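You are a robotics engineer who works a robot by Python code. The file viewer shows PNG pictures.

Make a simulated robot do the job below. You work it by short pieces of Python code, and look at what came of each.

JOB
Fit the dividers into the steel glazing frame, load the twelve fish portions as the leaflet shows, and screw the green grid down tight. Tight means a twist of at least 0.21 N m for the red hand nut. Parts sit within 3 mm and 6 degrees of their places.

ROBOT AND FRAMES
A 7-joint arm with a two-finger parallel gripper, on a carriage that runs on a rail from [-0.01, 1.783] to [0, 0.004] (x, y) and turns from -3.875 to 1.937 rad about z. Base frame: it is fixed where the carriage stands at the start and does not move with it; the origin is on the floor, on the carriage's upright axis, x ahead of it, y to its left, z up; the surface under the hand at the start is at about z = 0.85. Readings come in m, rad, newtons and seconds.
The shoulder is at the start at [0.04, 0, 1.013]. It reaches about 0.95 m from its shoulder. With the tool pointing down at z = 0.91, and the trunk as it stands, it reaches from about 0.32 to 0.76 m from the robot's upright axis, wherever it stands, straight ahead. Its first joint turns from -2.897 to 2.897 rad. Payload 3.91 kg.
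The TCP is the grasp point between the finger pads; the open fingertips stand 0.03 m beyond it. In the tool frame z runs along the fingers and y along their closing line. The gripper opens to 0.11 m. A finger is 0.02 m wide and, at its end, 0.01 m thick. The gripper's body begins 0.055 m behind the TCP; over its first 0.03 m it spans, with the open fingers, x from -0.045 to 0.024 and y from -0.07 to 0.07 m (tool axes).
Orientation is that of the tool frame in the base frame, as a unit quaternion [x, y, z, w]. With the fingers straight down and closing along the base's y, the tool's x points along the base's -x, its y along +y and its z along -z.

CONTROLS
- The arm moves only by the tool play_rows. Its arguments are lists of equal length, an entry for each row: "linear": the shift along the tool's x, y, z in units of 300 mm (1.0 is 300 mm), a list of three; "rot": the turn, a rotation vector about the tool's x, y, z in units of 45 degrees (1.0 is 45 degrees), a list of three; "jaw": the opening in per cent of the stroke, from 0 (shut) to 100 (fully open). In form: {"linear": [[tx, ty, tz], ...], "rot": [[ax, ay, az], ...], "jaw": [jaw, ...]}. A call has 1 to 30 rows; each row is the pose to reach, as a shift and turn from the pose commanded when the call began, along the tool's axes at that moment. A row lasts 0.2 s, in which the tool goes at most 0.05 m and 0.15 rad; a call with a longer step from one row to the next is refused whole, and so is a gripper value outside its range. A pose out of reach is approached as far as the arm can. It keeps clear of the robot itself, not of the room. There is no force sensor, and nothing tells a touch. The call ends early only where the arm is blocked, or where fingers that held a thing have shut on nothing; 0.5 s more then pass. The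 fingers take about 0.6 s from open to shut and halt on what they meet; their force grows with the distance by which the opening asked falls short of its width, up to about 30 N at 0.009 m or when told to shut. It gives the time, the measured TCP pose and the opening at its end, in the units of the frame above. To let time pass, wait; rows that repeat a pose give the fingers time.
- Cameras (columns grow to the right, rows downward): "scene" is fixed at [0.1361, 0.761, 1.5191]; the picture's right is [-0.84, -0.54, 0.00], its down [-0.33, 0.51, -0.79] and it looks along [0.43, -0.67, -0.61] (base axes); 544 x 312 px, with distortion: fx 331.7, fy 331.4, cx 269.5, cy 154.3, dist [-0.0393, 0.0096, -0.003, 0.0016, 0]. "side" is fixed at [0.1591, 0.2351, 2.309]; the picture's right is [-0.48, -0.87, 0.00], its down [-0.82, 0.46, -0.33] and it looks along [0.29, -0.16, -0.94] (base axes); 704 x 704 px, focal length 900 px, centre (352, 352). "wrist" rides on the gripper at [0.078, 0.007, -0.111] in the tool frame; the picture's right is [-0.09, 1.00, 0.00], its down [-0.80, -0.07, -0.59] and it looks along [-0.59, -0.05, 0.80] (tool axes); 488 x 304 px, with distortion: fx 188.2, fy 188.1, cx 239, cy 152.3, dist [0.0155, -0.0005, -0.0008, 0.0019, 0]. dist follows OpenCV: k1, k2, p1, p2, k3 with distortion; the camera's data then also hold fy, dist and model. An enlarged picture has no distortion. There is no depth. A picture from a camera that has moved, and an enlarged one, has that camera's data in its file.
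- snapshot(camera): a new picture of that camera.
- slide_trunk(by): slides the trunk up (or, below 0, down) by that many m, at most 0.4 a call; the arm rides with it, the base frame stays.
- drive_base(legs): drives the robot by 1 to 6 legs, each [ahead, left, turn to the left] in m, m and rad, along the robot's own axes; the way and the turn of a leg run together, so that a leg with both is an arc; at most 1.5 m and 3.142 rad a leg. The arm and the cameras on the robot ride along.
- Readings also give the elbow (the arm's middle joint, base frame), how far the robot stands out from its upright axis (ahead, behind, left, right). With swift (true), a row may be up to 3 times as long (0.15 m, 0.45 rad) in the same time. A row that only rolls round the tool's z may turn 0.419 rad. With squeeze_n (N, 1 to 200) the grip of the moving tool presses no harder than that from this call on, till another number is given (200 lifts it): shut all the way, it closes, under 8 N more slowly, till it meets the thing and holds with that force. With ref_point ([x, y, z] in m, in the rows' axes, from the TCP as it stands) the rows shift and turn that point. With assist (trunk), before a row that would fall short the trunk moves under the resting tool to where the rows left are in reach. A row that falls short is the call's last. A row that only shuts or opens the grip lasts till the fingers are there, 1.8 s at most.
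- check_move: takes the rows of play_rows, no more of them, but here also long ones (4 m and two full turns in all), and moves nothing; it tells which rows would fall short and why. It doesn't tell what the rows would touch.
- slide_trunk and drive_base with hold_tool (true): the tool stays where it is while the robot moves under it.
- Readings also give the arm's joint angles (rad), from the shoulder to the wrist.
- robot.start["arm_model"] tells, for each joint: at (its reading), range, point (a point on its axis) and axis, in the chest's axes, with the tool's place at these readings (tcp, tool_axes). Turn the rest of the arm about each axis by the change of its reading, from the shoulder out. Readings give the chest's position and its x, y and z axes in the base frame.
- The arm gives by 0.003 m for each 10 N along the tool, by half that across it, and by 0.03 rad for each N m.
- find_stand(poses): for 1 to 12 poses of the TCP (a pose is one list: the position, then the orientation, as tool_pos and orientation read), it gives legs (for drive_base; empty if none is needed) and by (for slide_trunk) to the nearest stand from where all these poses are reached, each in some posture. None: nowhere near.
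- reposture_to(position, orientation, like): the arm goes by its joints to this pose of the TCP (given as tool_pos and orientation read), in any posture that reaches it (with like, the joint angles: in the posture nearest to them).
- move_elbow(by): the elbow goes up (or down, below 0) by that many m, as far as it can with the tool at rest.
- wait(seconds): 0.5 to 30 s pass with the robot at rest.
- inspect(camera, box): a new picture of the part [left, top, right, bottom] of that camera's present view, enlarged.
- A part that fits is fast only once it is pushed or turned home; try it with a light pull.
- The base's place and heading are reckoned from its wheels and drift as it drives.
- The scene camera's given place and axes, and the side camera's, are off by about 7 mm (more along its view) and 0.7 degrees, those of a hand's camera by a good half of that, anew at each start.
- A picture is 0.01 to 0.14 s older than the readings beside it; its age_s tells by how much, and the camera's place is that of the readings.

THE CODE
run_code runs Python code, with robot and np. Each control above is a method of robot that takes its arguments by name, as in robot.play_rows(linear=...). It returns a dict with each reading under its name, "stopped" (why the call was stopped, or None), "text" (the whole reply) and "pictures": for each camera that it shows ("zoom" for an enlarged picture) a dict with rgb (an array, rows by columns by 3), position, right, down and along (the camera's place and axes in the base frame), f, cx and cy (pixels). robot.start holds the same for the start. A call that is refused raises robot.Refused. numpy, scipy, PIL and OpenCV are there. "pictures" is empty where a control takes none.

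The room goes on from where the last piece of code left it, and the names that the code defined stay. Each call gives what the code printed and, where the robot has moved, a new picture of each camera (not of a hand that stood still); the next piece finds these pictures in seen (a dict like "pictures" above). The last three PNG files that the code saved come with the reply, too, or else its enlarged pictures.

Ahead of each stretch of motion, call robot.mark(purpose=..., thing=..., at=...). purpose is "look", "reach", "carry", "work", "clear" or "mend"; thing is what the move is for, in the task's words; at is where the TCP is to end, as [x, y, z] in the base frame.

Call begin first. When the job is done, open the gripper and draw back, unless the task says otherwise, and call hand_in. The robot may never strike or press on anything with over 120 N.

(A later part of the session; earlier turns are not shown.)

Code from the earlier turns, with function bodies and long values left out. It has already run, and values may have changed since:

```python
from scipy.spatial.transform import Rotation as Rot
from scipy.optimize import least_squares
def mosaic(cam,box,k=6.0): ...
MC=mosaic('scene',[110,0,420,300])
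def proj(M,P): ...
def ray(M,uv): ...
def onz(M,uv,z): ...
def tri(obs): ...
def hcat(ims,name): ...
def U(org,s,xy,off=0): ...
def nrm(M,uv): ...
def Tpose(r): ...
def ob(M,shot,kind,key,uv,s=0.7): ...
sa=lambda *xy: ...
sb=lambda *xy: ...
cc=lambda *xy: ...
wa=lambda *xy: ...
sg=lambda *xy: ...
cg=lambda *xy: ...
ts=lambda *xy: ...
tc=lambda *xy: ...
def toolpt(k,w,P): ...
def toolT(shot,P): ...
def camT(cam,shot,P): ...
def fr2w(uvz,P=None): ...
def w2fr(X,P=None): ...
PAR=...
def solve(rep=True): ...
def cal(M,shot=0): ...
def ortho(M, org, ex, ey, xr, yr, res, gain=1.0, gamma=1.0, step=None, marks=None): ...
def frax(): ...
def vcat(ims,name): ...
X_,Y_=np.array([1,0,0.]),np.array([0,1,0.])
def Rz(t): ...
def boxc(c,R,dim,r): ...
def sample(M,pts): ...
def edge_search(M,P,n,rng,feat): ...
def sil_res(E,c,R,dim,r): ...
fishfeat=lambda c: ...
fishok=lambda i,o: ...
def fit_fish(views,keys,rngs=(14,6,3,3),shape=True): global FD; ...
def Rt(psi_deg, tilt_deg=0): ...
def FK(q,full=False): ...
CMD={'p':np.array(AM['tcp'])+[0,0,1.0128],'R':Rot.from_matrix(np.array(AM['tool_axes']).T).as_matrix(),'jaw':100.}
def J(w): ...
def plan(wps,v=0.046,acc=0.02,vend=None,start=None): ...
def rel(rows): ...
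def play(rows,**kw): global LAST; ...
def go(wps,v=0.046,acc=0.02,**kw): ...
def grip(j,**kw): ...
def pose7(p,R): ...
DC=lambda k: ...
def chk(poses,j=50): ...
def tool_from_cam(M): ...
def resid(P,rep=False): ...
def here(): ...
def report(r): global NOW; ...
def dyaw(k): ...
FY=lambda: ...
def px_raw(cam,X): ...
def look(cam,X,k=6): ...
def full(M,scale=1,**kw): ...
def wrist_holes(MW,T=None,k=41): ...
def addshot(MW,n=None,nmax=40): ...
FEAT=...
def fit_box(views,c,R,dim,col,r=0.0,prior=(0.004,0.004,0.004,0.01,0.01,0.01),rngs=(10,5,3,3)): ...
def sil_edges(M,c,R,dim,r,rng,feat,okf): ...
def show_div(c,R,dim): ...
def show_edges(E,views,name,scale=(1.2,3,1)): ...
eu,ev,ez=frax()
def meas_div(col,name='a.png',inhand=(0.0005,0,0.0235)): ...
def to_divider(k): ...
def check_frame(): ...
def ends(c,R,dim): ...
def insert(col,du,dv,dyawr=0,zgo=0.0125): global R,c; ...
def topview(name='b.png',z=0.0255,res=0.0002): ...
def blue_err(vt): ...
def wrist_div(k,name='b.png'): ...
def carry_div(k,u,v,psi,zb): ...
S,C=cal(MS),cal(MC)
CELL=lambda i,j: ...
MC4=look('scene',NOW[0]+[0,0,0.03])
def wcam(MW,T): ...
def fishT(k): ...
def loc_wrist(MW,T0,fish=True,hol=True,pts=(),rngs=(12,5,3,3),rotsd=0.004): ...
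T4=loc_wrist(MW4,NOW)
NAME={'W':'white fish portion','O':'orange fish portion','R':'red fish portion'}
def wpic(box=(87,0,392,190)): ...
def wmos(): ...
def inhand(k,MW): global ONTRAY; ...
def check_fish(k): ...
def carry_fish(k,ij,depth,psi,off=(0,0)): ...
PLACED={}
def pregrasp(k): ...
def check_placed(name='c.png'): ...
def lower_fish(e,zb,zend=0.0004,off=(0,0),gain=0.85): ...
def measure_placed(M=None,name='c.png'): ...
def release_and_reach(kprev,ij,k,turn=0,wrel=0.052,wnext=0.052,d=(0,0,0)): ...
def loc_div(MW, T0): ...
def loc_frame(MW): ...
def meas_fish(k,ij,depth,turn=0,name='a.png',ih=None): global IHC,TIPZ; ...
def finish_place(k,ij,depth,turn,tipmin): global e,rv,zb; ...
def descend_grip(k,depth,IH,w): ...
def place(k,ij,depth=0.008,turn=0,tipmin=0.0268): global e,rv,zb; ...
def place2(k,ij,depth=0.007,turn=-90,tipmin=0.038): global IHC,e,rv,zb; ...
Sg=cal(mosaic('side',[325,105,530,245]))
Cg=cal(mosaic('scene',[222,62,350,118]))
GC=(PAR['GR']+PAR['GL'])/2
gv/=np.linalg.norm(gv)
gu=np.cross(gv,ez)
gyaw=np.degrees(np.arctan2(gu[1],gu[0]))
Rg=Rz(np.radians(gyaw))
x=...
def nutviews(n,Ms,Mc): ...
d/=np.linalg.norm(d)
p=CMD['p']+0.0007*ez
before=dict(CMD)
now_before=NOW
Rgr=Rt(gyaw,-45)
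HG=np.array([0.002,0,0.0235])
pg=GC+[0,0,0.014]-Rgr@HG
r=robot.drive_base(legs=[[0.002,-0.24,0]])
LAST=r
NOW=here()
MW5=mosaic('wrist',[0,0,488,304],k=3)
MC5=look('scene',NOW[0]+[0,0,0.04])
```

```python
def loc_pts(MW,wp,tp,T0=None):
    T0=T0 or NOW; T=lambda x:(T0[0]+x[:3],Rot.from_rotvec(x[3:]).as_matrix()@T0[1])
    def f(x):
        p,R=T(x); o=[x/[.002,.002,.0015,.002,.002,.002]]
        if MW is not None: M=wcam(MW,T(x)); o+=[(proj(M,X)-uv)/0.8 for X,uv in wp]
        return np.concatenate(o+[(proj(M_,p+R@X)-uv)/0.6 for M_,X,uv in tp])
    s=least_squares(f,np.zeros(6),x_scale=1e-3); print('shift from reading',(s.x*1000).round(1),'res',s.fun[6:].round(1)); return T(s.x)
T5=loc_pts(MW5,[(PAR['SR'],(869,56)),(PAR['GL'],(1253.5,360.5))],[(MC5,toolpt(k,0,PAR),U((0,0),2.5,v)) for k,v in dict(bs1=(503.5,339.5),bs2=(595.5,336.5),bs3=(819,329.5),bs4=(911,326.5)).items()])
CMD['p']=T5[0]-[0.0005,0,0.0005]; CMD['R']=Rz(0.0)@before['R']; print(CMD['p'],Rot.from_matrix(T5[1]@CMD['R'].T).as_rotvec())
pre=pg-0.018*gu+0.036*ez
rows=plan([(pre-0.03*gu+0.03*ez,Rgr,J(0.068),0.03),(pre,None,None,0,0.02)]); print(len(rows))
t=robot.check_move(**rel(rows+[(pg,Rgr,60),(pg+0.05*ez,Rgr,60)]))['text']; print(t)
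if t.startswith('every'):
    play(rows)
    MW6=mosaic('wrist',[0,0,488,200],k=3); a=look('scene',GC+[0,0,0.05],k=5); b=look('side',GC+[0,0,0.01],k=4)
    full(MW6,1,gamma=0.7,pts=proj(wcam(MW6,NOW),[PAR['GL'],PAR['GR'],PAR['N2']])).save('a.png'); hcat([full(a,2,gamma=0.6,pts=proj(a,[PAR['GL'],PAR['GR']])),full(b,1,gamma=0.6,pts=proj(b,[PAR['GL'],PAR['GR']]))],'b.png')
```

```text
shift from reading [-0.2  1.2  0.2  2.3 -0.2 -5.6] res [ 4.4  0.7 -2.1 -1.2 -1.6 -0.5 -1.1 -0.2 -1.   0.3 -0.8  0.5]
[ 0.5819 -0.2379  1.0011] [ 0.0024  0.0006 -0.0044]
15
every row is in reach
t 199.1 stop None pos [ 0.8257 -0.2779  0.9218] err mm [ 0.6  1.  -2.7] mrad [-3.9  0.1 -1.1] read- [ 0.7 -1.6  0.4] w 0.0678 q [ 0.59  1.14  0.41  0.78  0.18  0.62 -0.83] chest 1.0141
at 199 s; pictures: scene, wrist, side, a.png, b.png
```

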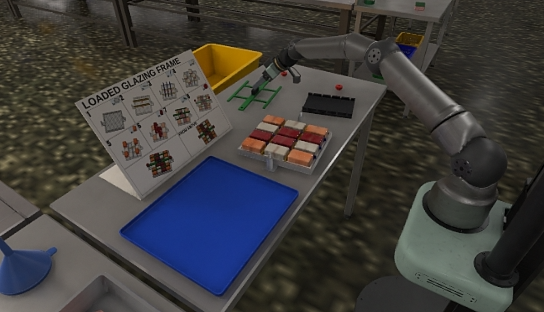

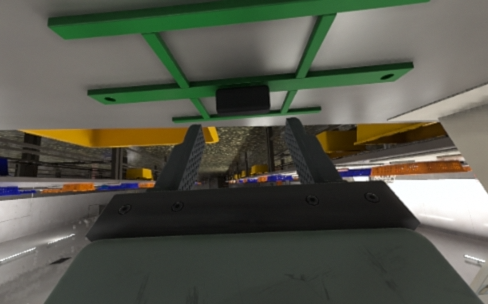

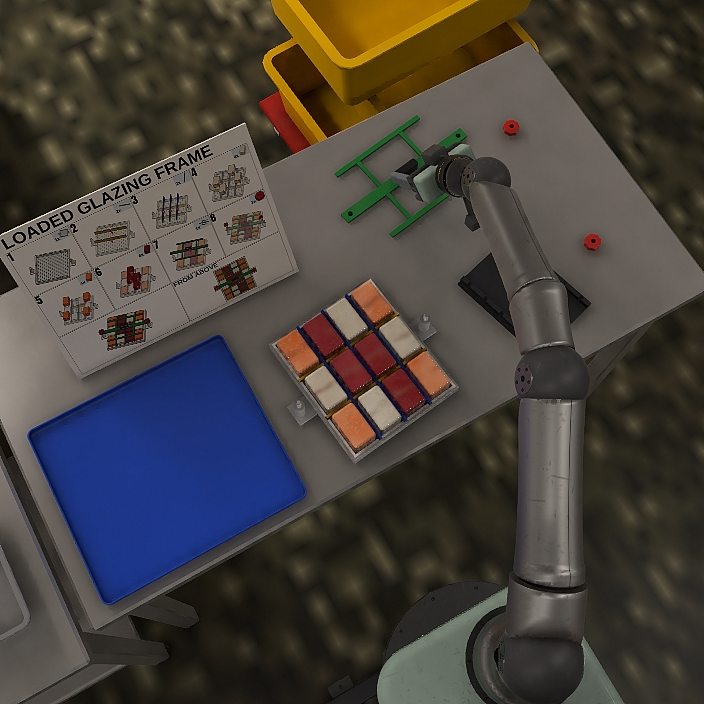

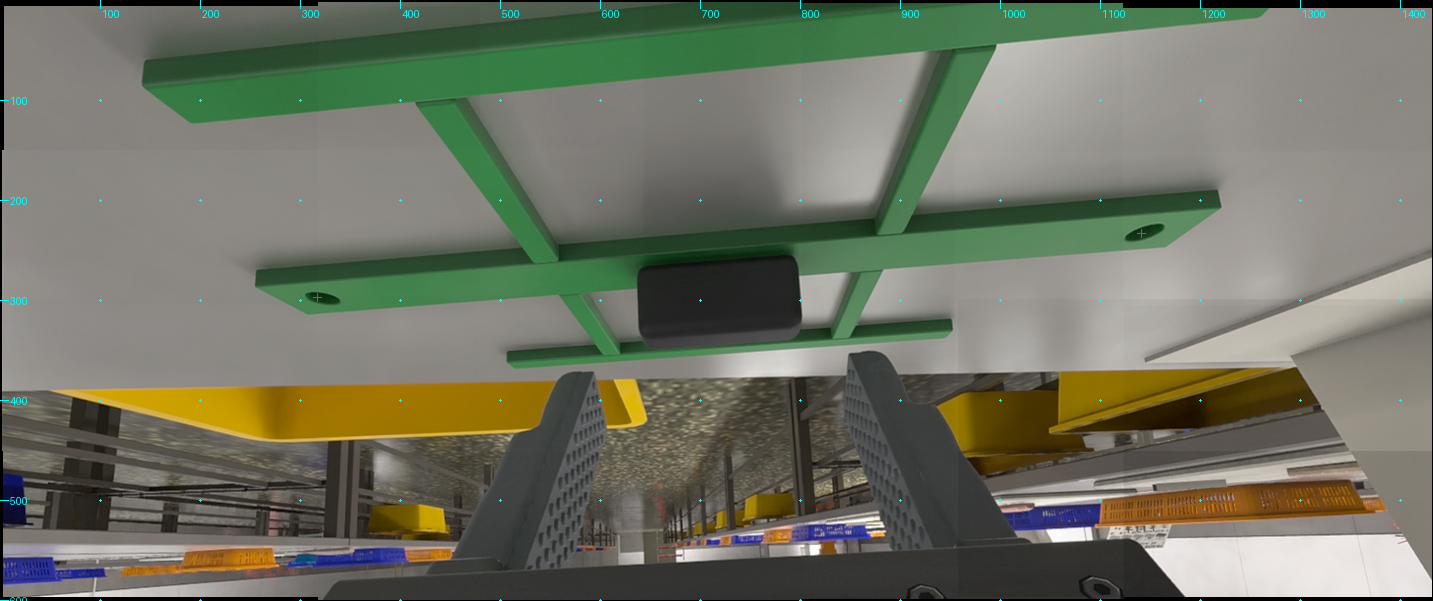

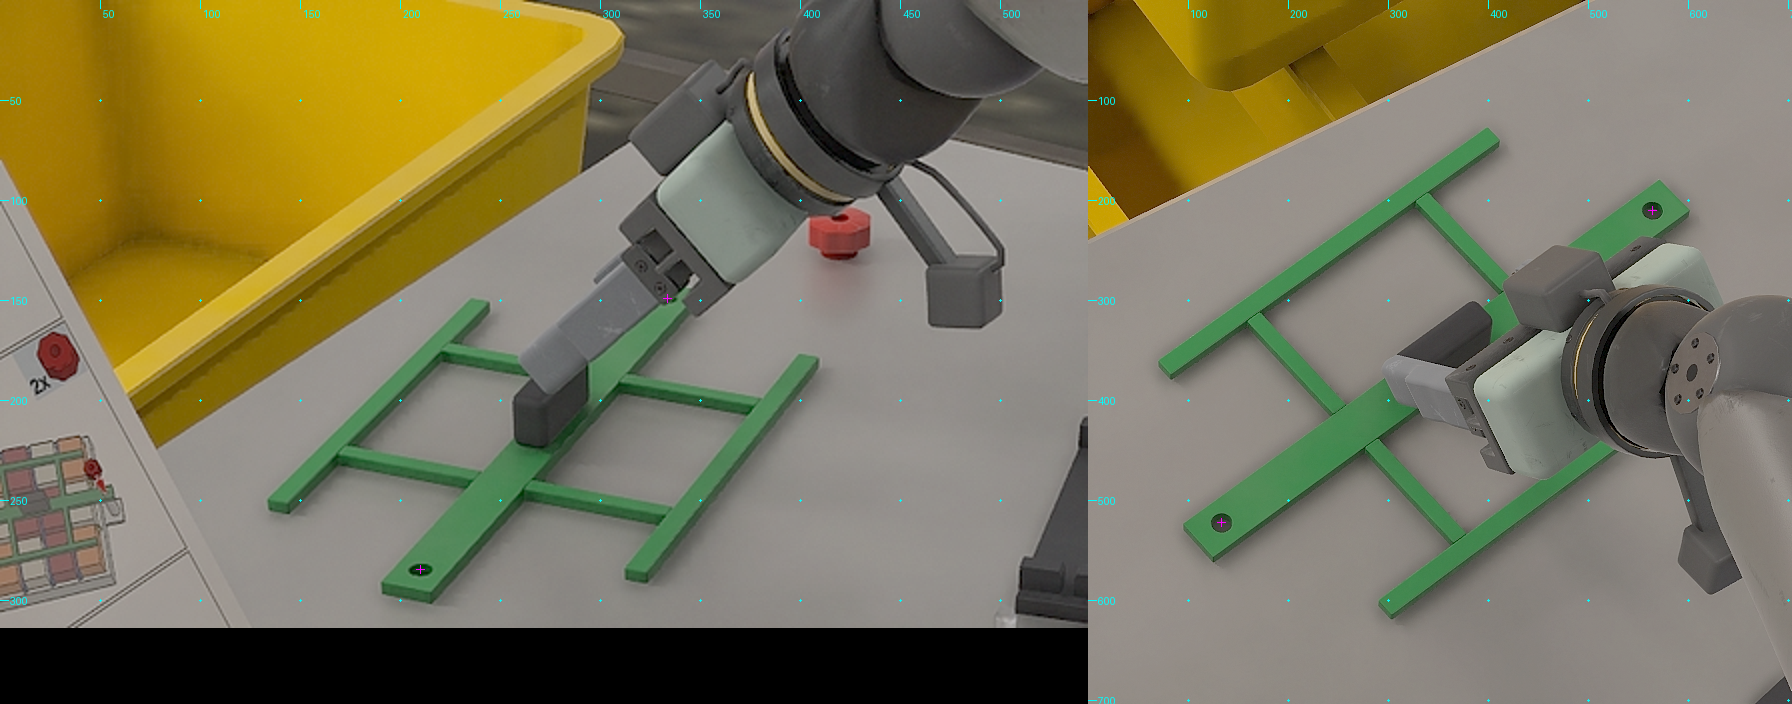

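```python
G=lambda u,v,z=0:GC+u*gu+v*gv+z*ez
T6=loc_pts(MW6,[(PAR['GR'],(323,298)),(PAR['GL'],(1144.5,232.5)),(G(-0.0742,-0.0995),(191,123.5))],[(a,toolpt('fspm',0.0678,PAR),U((0,0),2,(641,266))),(a,toolpt('fspp',0.0678,PAR),U((0,0),2,(659.5,288)))])
err=T6[0]-CMD['p']; print(err,Rot.from_matrix(T6[1]@CMD['R'].T).as_rotvec())
assert np.abs(err).max()<0.005
CMD['p']=CMD['p']+0.7*err
go([(pg,None,J(0.064),0,0.012)])
a=look('scene',GC+[0,0,0.02]); MW7=mosaic('wrist',[60,40,430,180],k=3)
hcat([full(a,2,gamma=0.6),full(look('side',GC),1,gamma=0.6)],'b.png'); full(MW7,1.4,gamma=0.7,pts=proj(wcam(MW7,(CMD['p'],CMD['R'])),[PAR['GL'],PAR['GR']])).save('a.png')
```

```text
shift from reading [-0.2 -1.2  0.3  1.   1.5 -0.9] res [-0.7 -0.5  0.2 -0.2  0.3  0.   0.1  0.7  0.5  0.5]
[ 0.0003 -0.0002 -0.0025] [-0.0029  0.0016 -0.002 ]
t 200.2 stop None pos [ 0.8425 -0.2754  0.8901] err mm [-0.3  0.4  1.6] mrad [-0.7  2.8 -1.4] read- [ 0.9 -0.8 -2.7] w 0.0655 q [ 0.54  1.25  0.4   0.65  0.18  0.64 -0.82] chest 1.0141
at 200 s; pictures: scene, wrist, side, b.png, a.png
```

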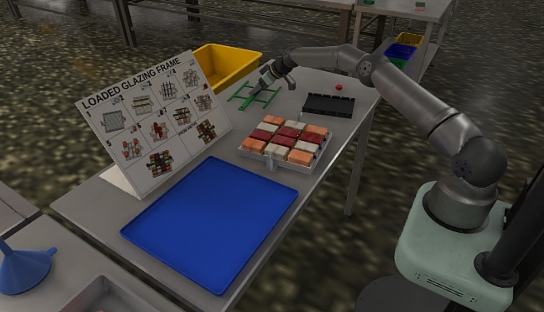

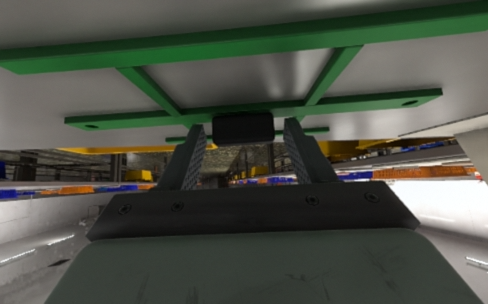

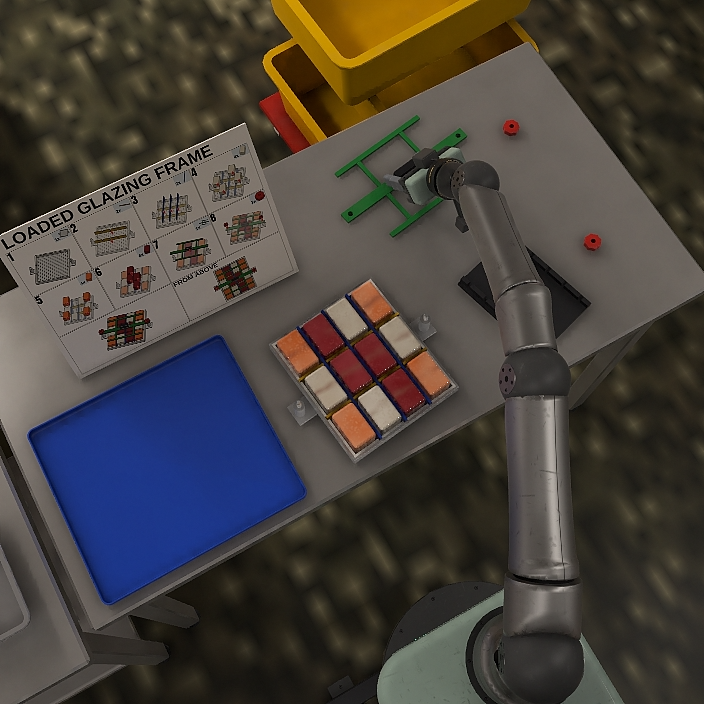

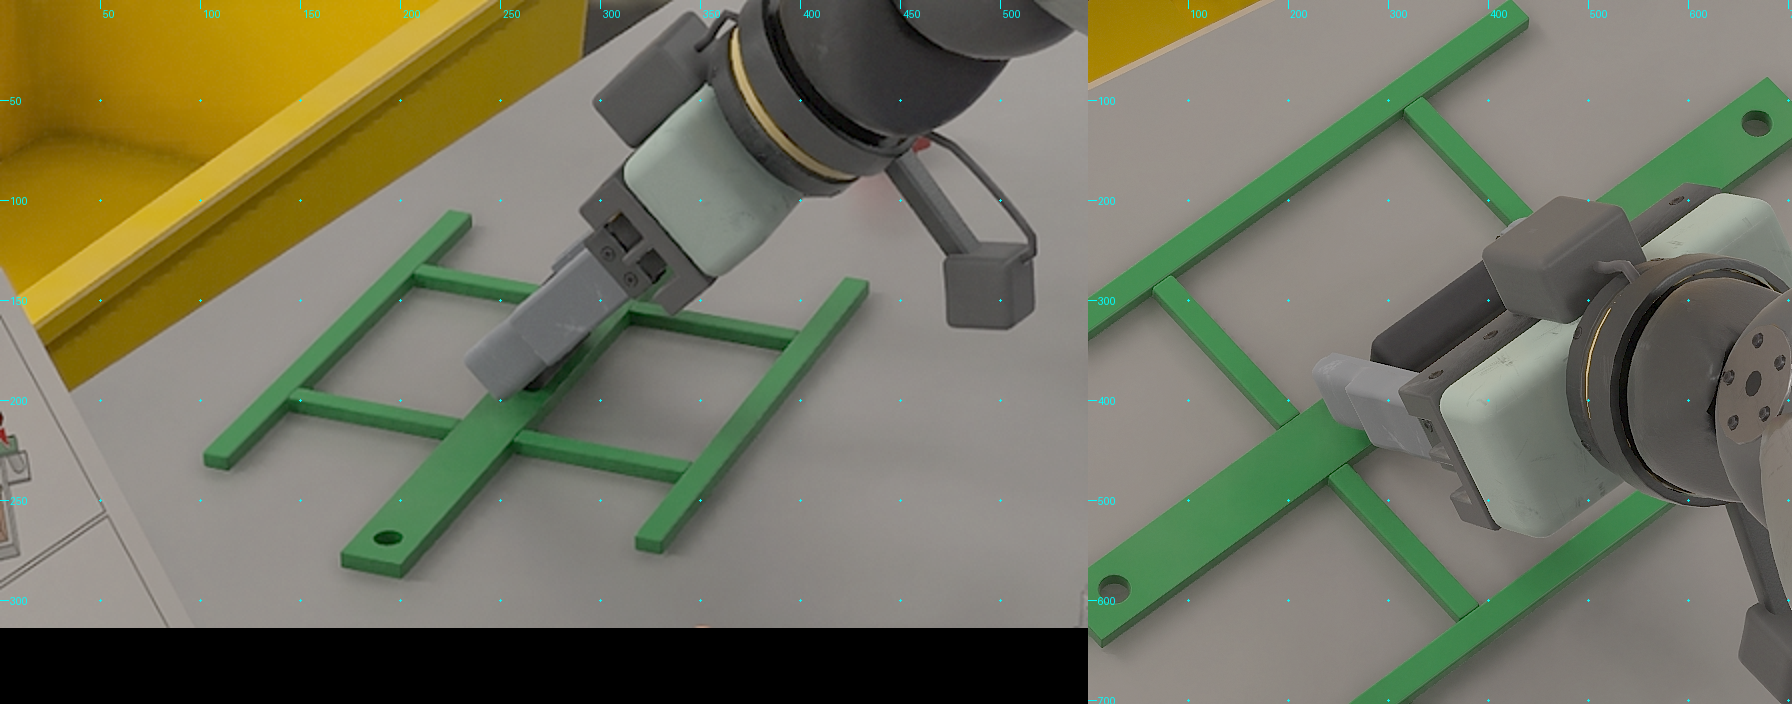

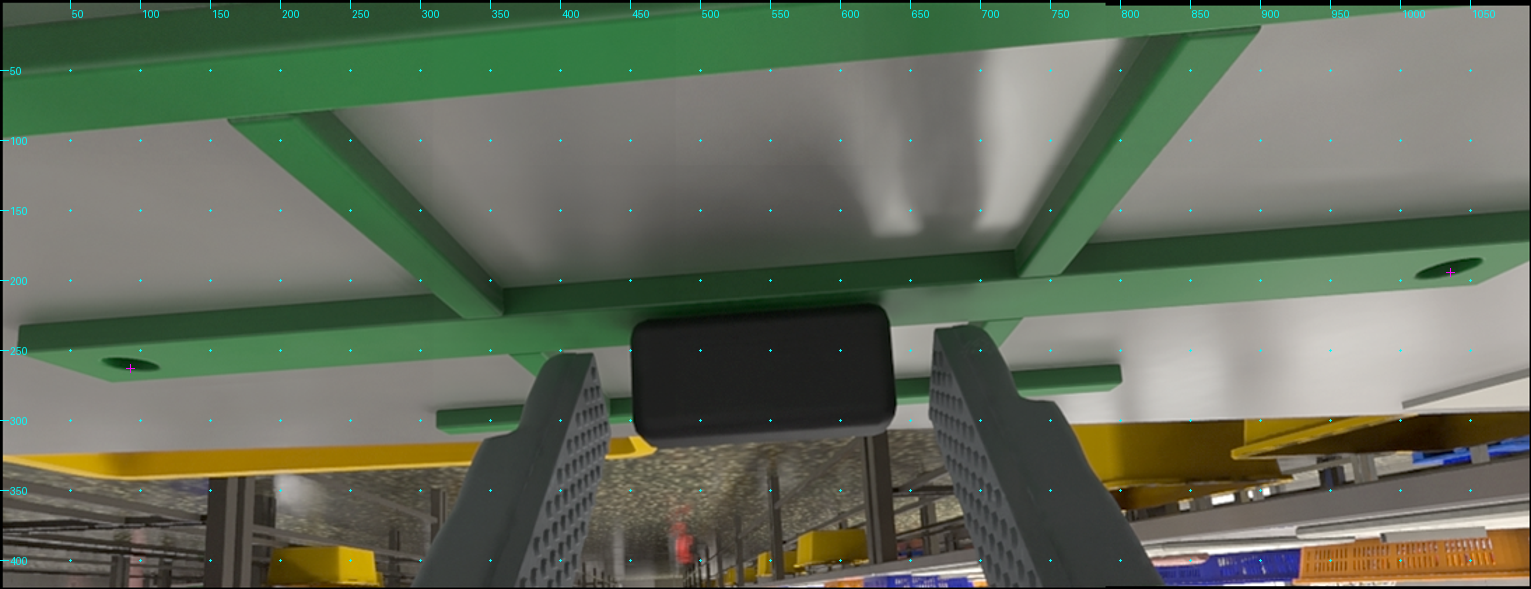

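```python
print('leaflet corner',onz(S,[1735,1090],0.853))
CMD['p']=CMD['p']+[0,0,0.0008]
grip(0,squeeze_n=200); assert abs(LAST['gripper_width']-0.049)<0.004
GIH=CMD['R'].T@(GC-CMD['p'])
Rpl=Rt(FY(),-45); tg=fr2w([0,0,0.0555+0.004+0.0055])-Rpl@GIH; p=CMD['p']
robot.mark(purpose='carry',thing='green grid',at=[*map(float,tg-0.0215*ez)])
rows=plan([(p+0.02*ez,None,None,0.01,0.015),(p+0.09*ez-0.07*gu,None,None,0.04),(tg+0.025*ez,Rpl,None,0.02),(tg,None,None,0,0.012)],acc=0.014)
t=robot.check_move(**rel(rows+[(tg-0.023*ez,Rpl,0)]))['text']; print(t)
assert t.startswith('every')
play(rows)
def grid_views(z):
    L,Rr=fr2w([0,0.1297,z]),fr2w([0,-0.1297,z])
    V=dict(sl=look('side',L),sr=look('side',Rr),cl=look('scene',L),cr=look('scene',Rr))
    hcat([ortho(V[k],X,eu,ev,(-0.02,0.02),(-0.02,0.02),0.0001,gamma=0.6) for k,X in (('sl',L),('cl',L),('sr',Rr),('cr',Rr))],'b.png')
    return V
V=grid_views(0.065); MW8=mosaic('wrist',[60,40,430,180],k=3); full(MW8,1.4,gamma=0.7).save('a.png')
```

```text
leaflet corner [ 0.7807 -0.0108  0.853 ]
t 201.2 stop None pos [ 0.8423 -0.2755  0.8904] err mm [-0.5  0.3  1.1] mrad [-1.   2.2 -0.3] read- [ 0.8 -0.7 -2.6] w 0.0499 q [ 0.54  1.25  0.4   0.65  0.18  0.64 -0.82] chest 1.0141
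every row is in reach
t 205.0 stop None pos [ 0.5518 -0.0235  0.9561] err mm [ 0.9 -0.5  0.8] mrad [-1.   2.9  4.3] read- [-1.   1.2 -3. ] w 0.0499 q [ 0.83  0.35  0.83  2.28  0.42 -0.17 -0.72] chest 1.0141
at 205 s; pictures: scene, wrist, side, b.png, a.png
```

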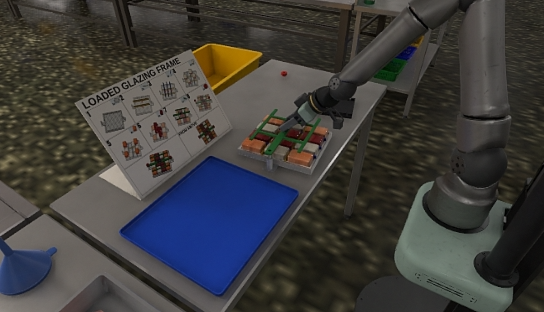

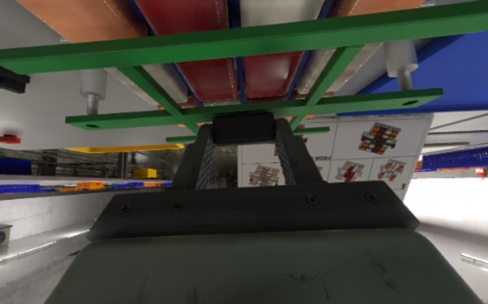

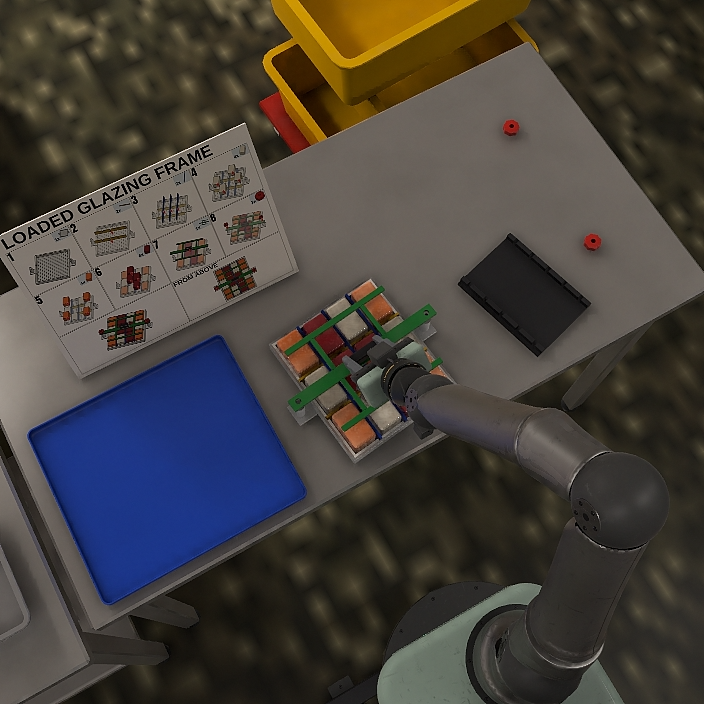

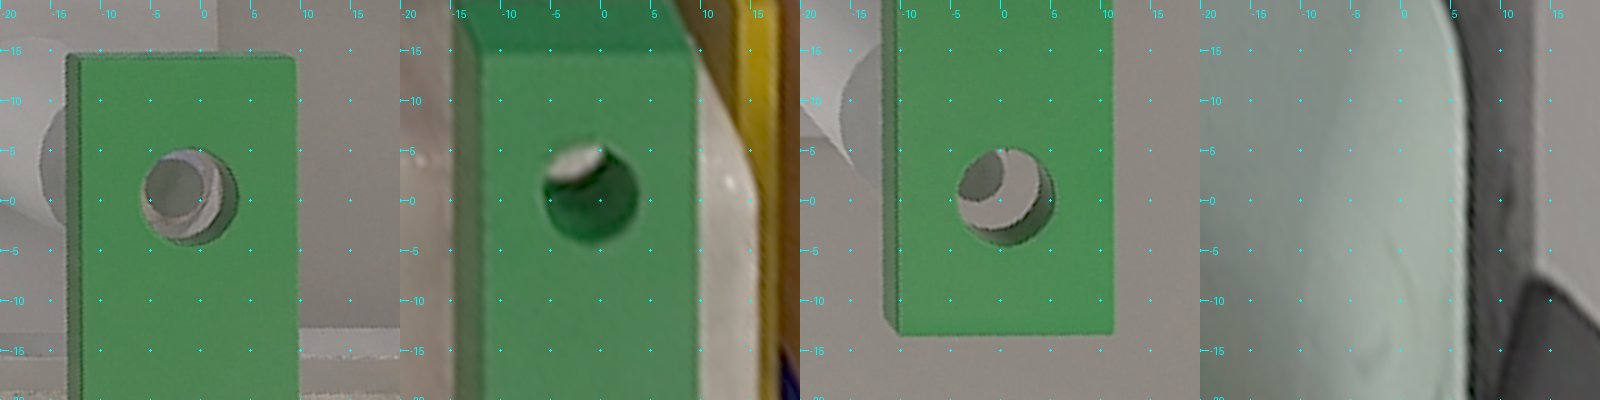

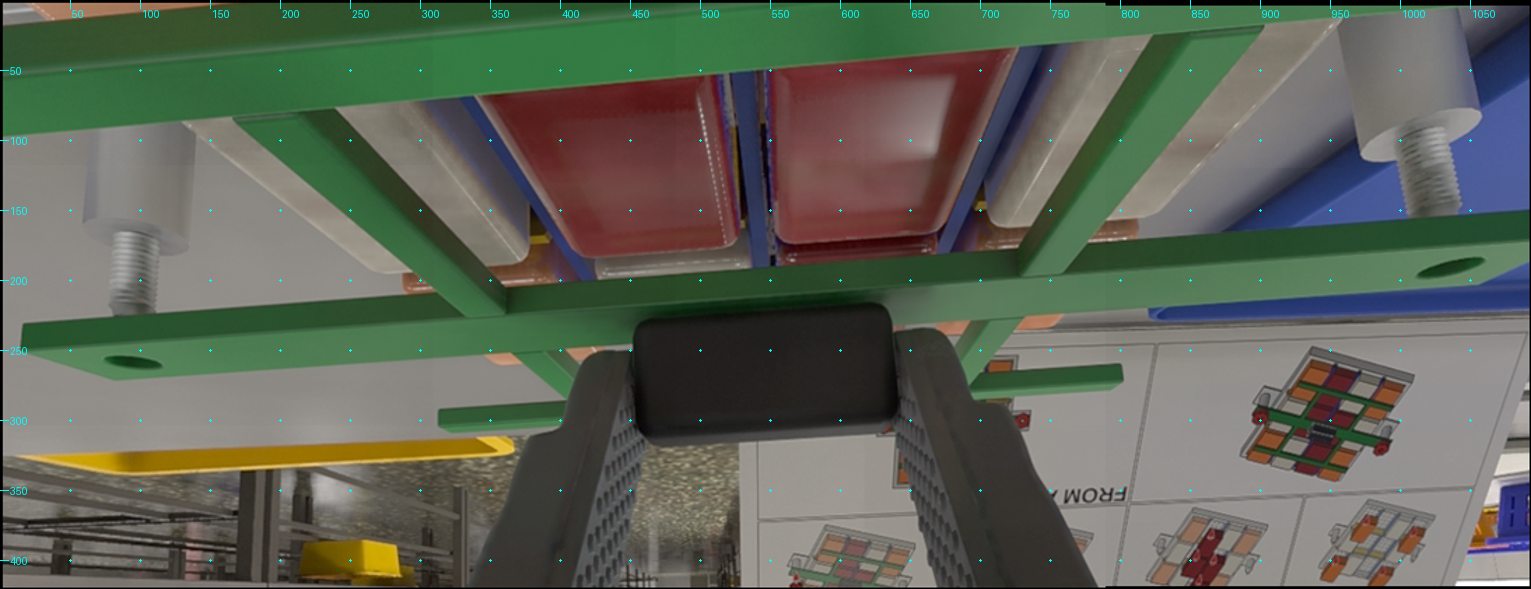

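```python
def move_about(c,d,dyaw):
    Q=Rz(dyaw); return c+Q@(CMD['p']-c)+d,Q@CMD['R']
p,R=move_about(fr2w([0,0,0.065]),-0.0003*ev-0.003*ez,-0.006)
go([(p,R,None,0,0.002)])
V=grid_views(0.062)
```

```text
t 205.7 stop None pos [ 0.5507 -0.0239  0.9535] err mm [-0.3 -0.8  1.3] mrad [-1.8  3.4  1.6] read- [ 0.1  0.6 -1.8] w 0.0499 q [ 0.82  0.35  0.81  2.28  0.43 -0.17 -0.72] chest 1.0141
at 206 s; pictures: scene, wrist, side, b.png
```

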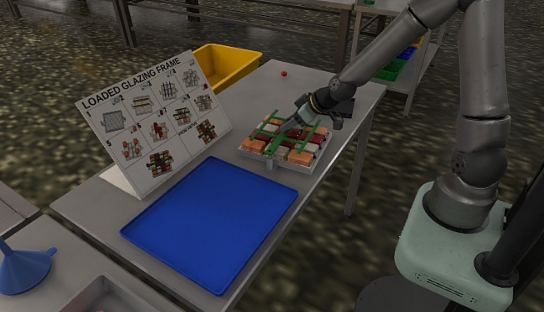

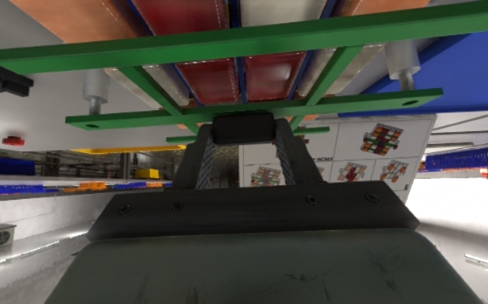

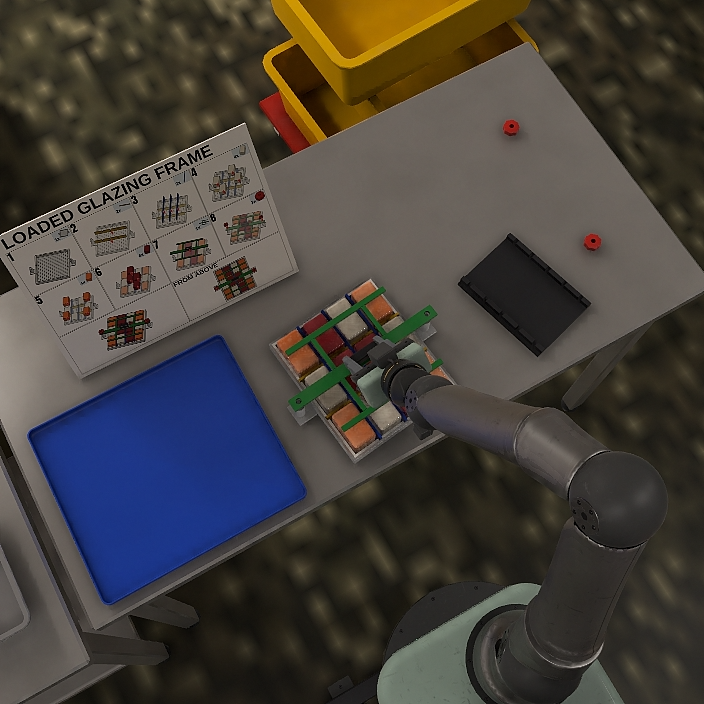

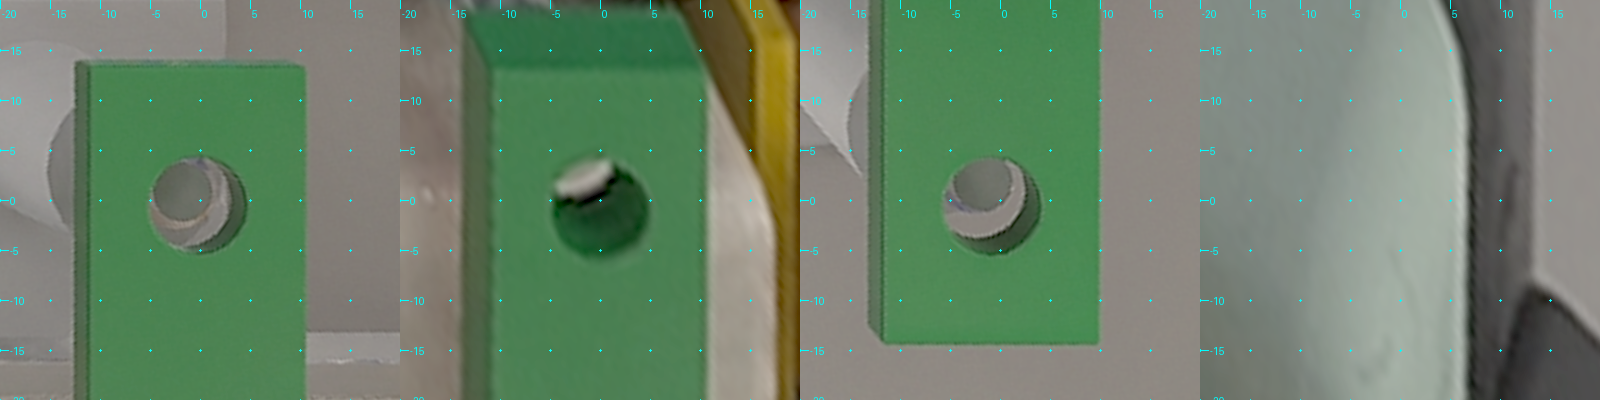

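```python
p,R=move_about(fr2w([0,0,0.062]),0.00035*eu+0.0003*ev,0.0008)
go([(p-0.0007*ez,R,None,0.0004,0.002),(p-0.0062*ez,None,None,0,0.003)])
V=grid_views(0.056)
```

```text
t 206.6 stop None pos [ 0.5531 -0.0234  0.9476] err mm [ 1.8 -0.6  1.6] mrad [-1.8  2.6 -0.5] read- [-1.1 -0.5 -2.3] w 0.0499 q [ 0.82  0.37  0.81  2.28  0.43 -0.19 -0.72] chest 1.0141
at 207 s; pictures: scene, wrist, side, b.png
```

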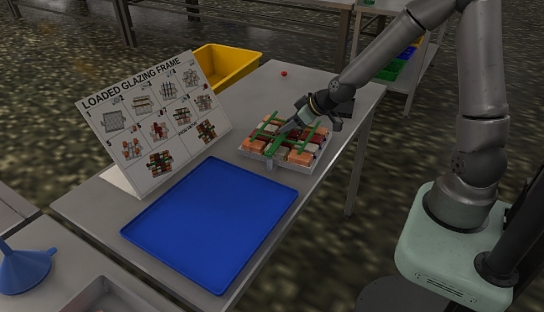

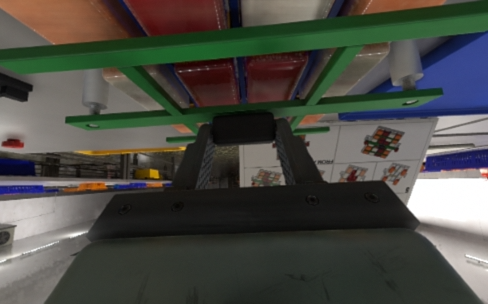

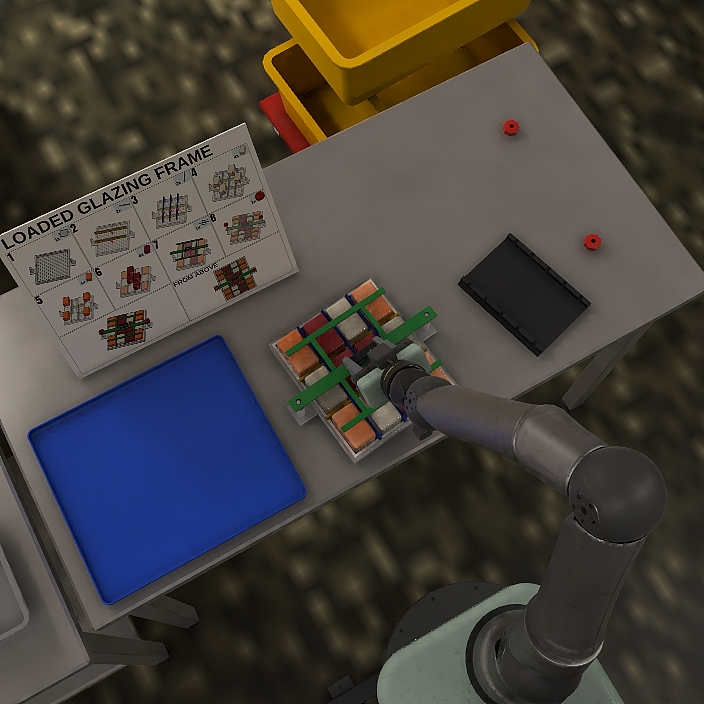

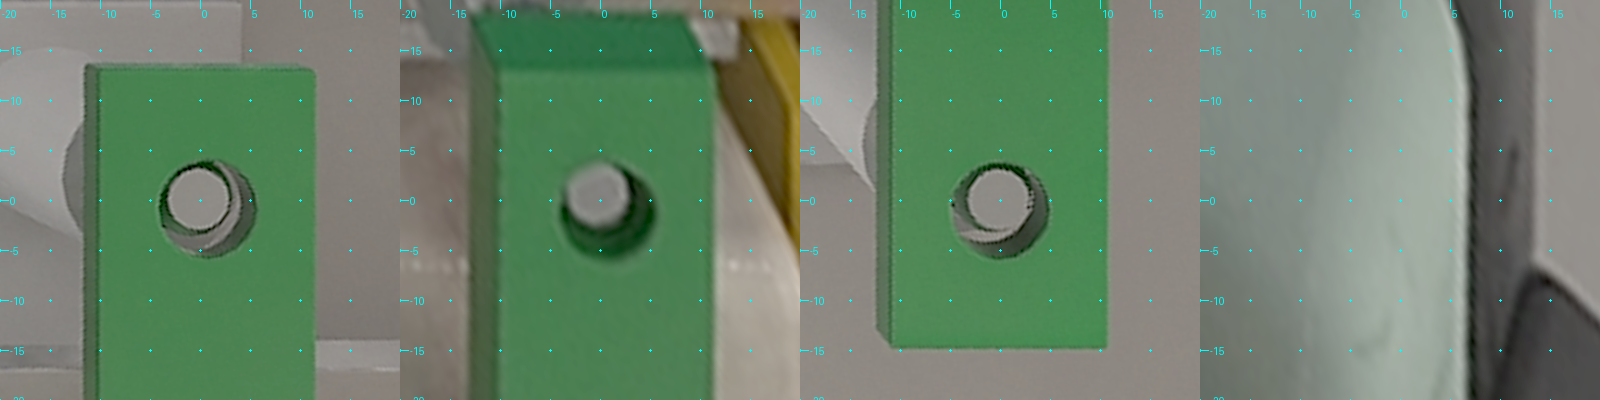

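```python
p=CMD['p']-0.0003*eu+0.0005*ev
go([(p-0.002*ez,None,None,0.001,0.004),(p-0.0142*ez,None,None,0,0.004)])
V=grid_views(0.0435); MW8=mosaic('wrist',[60,40,430,180],k=3); full(MW8,1.4,gamma=0.7).save('a.png')
z1=robot.inspect(camera='wrist',box=[370,80,451,131])['pictures']['zoom']; z1['cam']='wrist'; z2=robot.inspect(camera='wrist',box=[52,100,133,151])['pictures']['zoom']; z2['cam']='wrist'
ims=[]
for z,k in((z1,'SL'),(z2,'SR')):
    M=wcam(z,NOW); d=M['position']-PAR[k]; d[2]=0; d/=np.linalg.norm(d); ims.append(ortho(M,PAR[k],np.cross(ez,d),ez,(-0.015,0.015),(-0.025,0.005),0.00004,gamma=0.7))
hcat(ims,'c.png')
```

```text
t 207.7 stop None pos [ 0.5512 -0.0236  0.934 ] err mm [ 0.3 -1.2  2.2] mrad [-4.7  1.6  0.9] read- [-0.5  1.7 -0.3] w 0.0498 q [ 0.8   0.41  0.8   2.29  0.41 -0.24 -0.72] chest 1.0143
at 208 s; pictures: scene, wrist, side, b.png, a.png, c.png
```

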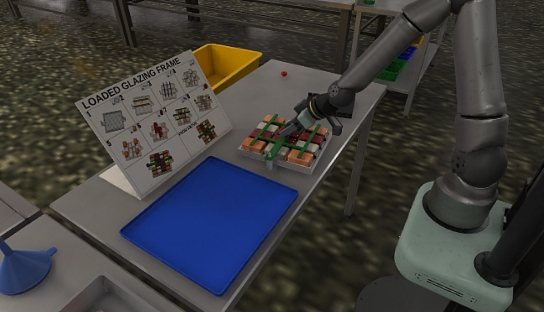

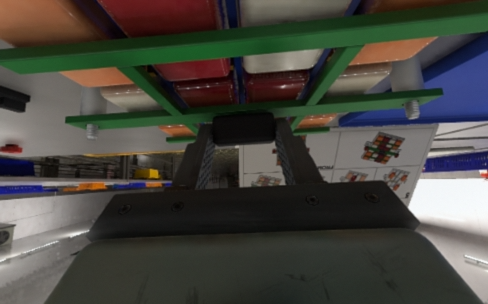

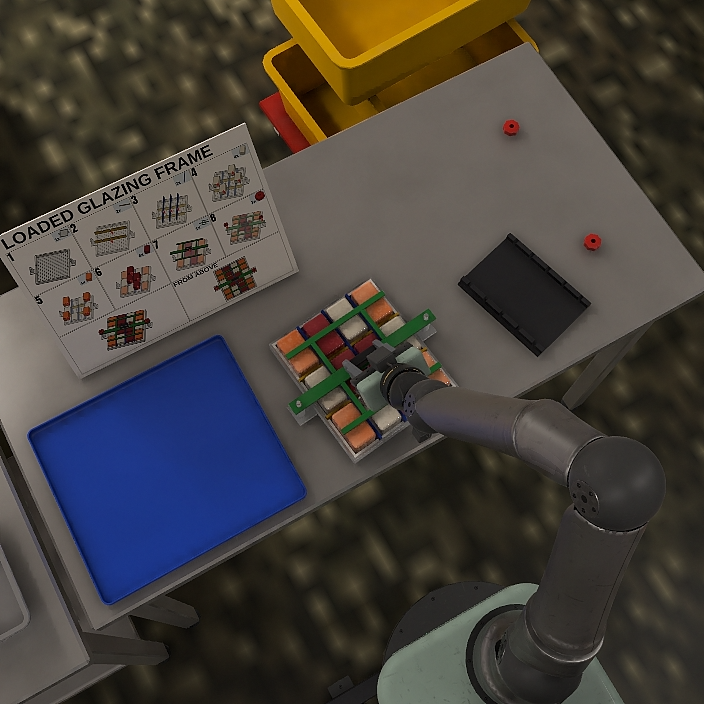

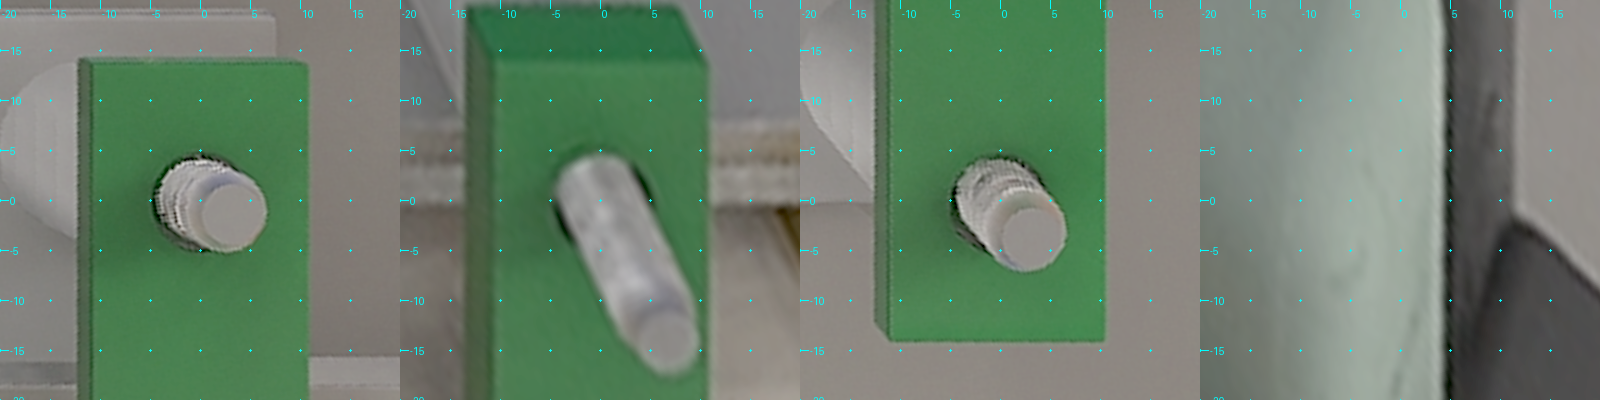

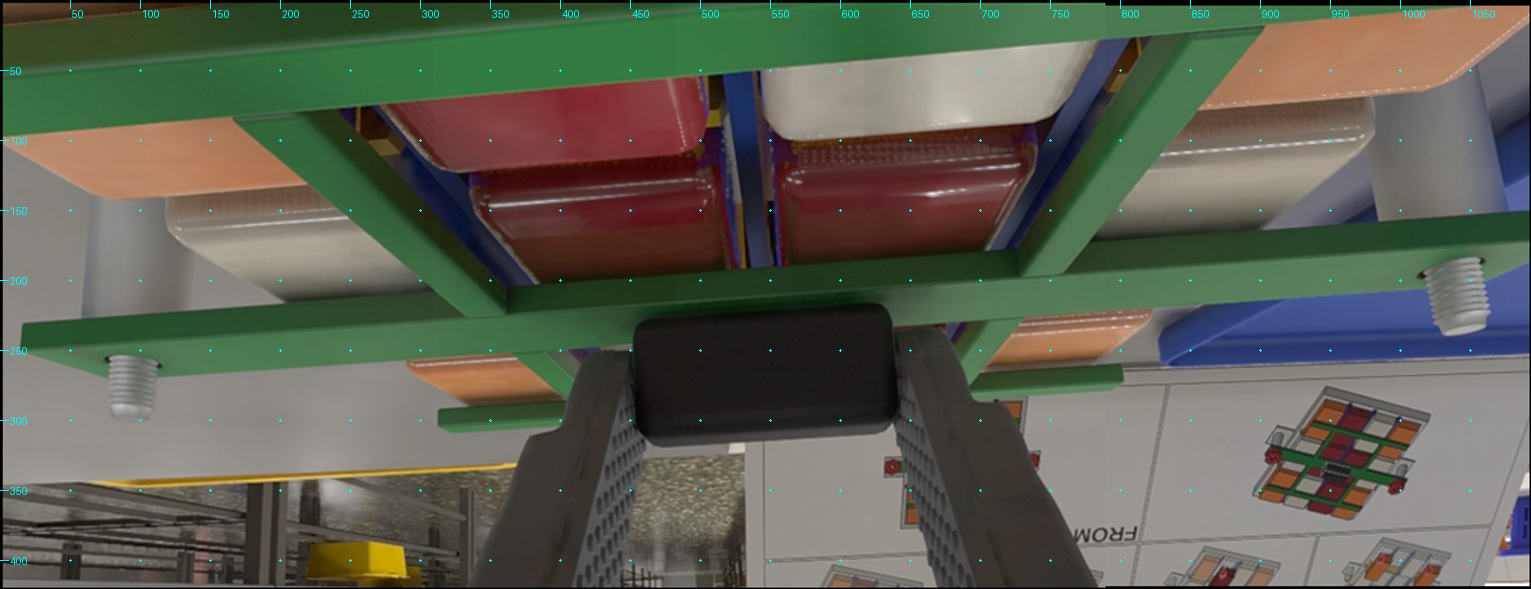

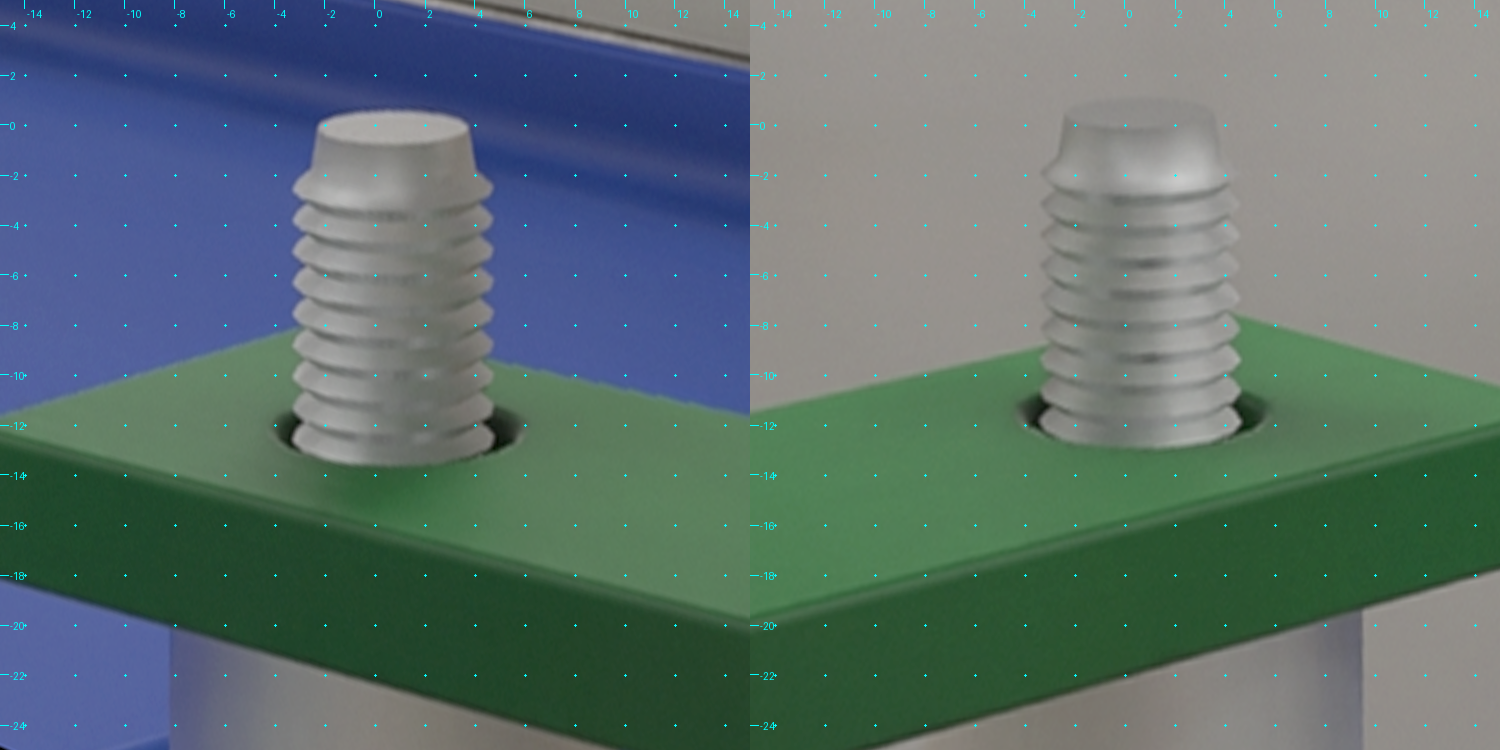

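```python
N1=PAR['N1'].copy(); N2=PAR['N2'].copy()
CMD['p']=CMD['p']+[0,0,0.0005]
p=CMD['p']+0.0008*ez
robot.mark(purpose='clear',thing='green grid',at=[*map(float,p+0.05*ez)])
play([(p,CMD['R'],J(0.066))])
robot.mark(purpose='reach',thing='red hand nut',at=[float(N1[0]),float(N1[1]),0.885])
rows=plan([(p+0.055*ez-0.01*eu,None,None,0.02),([0.555,-0.455,0.965],Rt(46),J(0.046),0.03),(np.r_[N1[:2],0.925],None,None,0.012,0.03),(np.r_[N1[:2],0.91],None,None,0,0.015)])
t=robot.check_move(**rel(rows+[(np.r_[N1[:2],0.885],Rt(46),40)]))['text']; print(len(rows),t)
assert t.startswith('every')
play(rows)
def nut_in_hand(ztool,name='a.png',T=None):
    # wrist view rectified on the plane z = ztool of the tool frame
    z=robot.inspect(camera='wrist',box=[183,90,305,166])['pictures']['zoom']; z['cam']='wrist'
    M=wcam(z,(np.zeros(3),np.eye(3)))
    return M,ortho(M,[0,0,ztool],Y_,X_,(-0.025,0.025),(-0.025,0.025),0.0001,gamma=0.6)
M,im=nut_in_hand(NOW[0][2]-N1[2]); a=look('scene',N1+[0,0,0.04])
hcat([im,full(a,2,gamma=0.6,pts=proj(a,[N1]+[NOW[0]+NOW[1]@toolpt(k,LAST['gripper_width'],PAR) for k in('tipmm','tipmp','bn1','bn4')]))],'a.png')
```

```text
t 208.2 stop None pos [ 0.5506 -0.0221  0.9314] err mm [-0.3  0.3 -1.7] mrad [-4.8  0.6  4.1] read- [1.1 0.4 0.5] w 0.0655 q [ 0.8   0.42  0.8   2.29  0.41 -0.24 -0.72] chest 1.0141
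16 every row is in reach
t 211.9 stop None pos [ 0.5734 -0.4938  0.9112] err mm [-0.5  0.4  1.2] mrad [ 2.7  3.5 -3.8] read- [-0.1  0.3 -1.5] w 0.0465 q [ 0.84  1.19  0.38  0.54 -0.36  1.45 -1.45] chest 1.0145
at 212 s; pictures: scene, wrist, side, a.png
```

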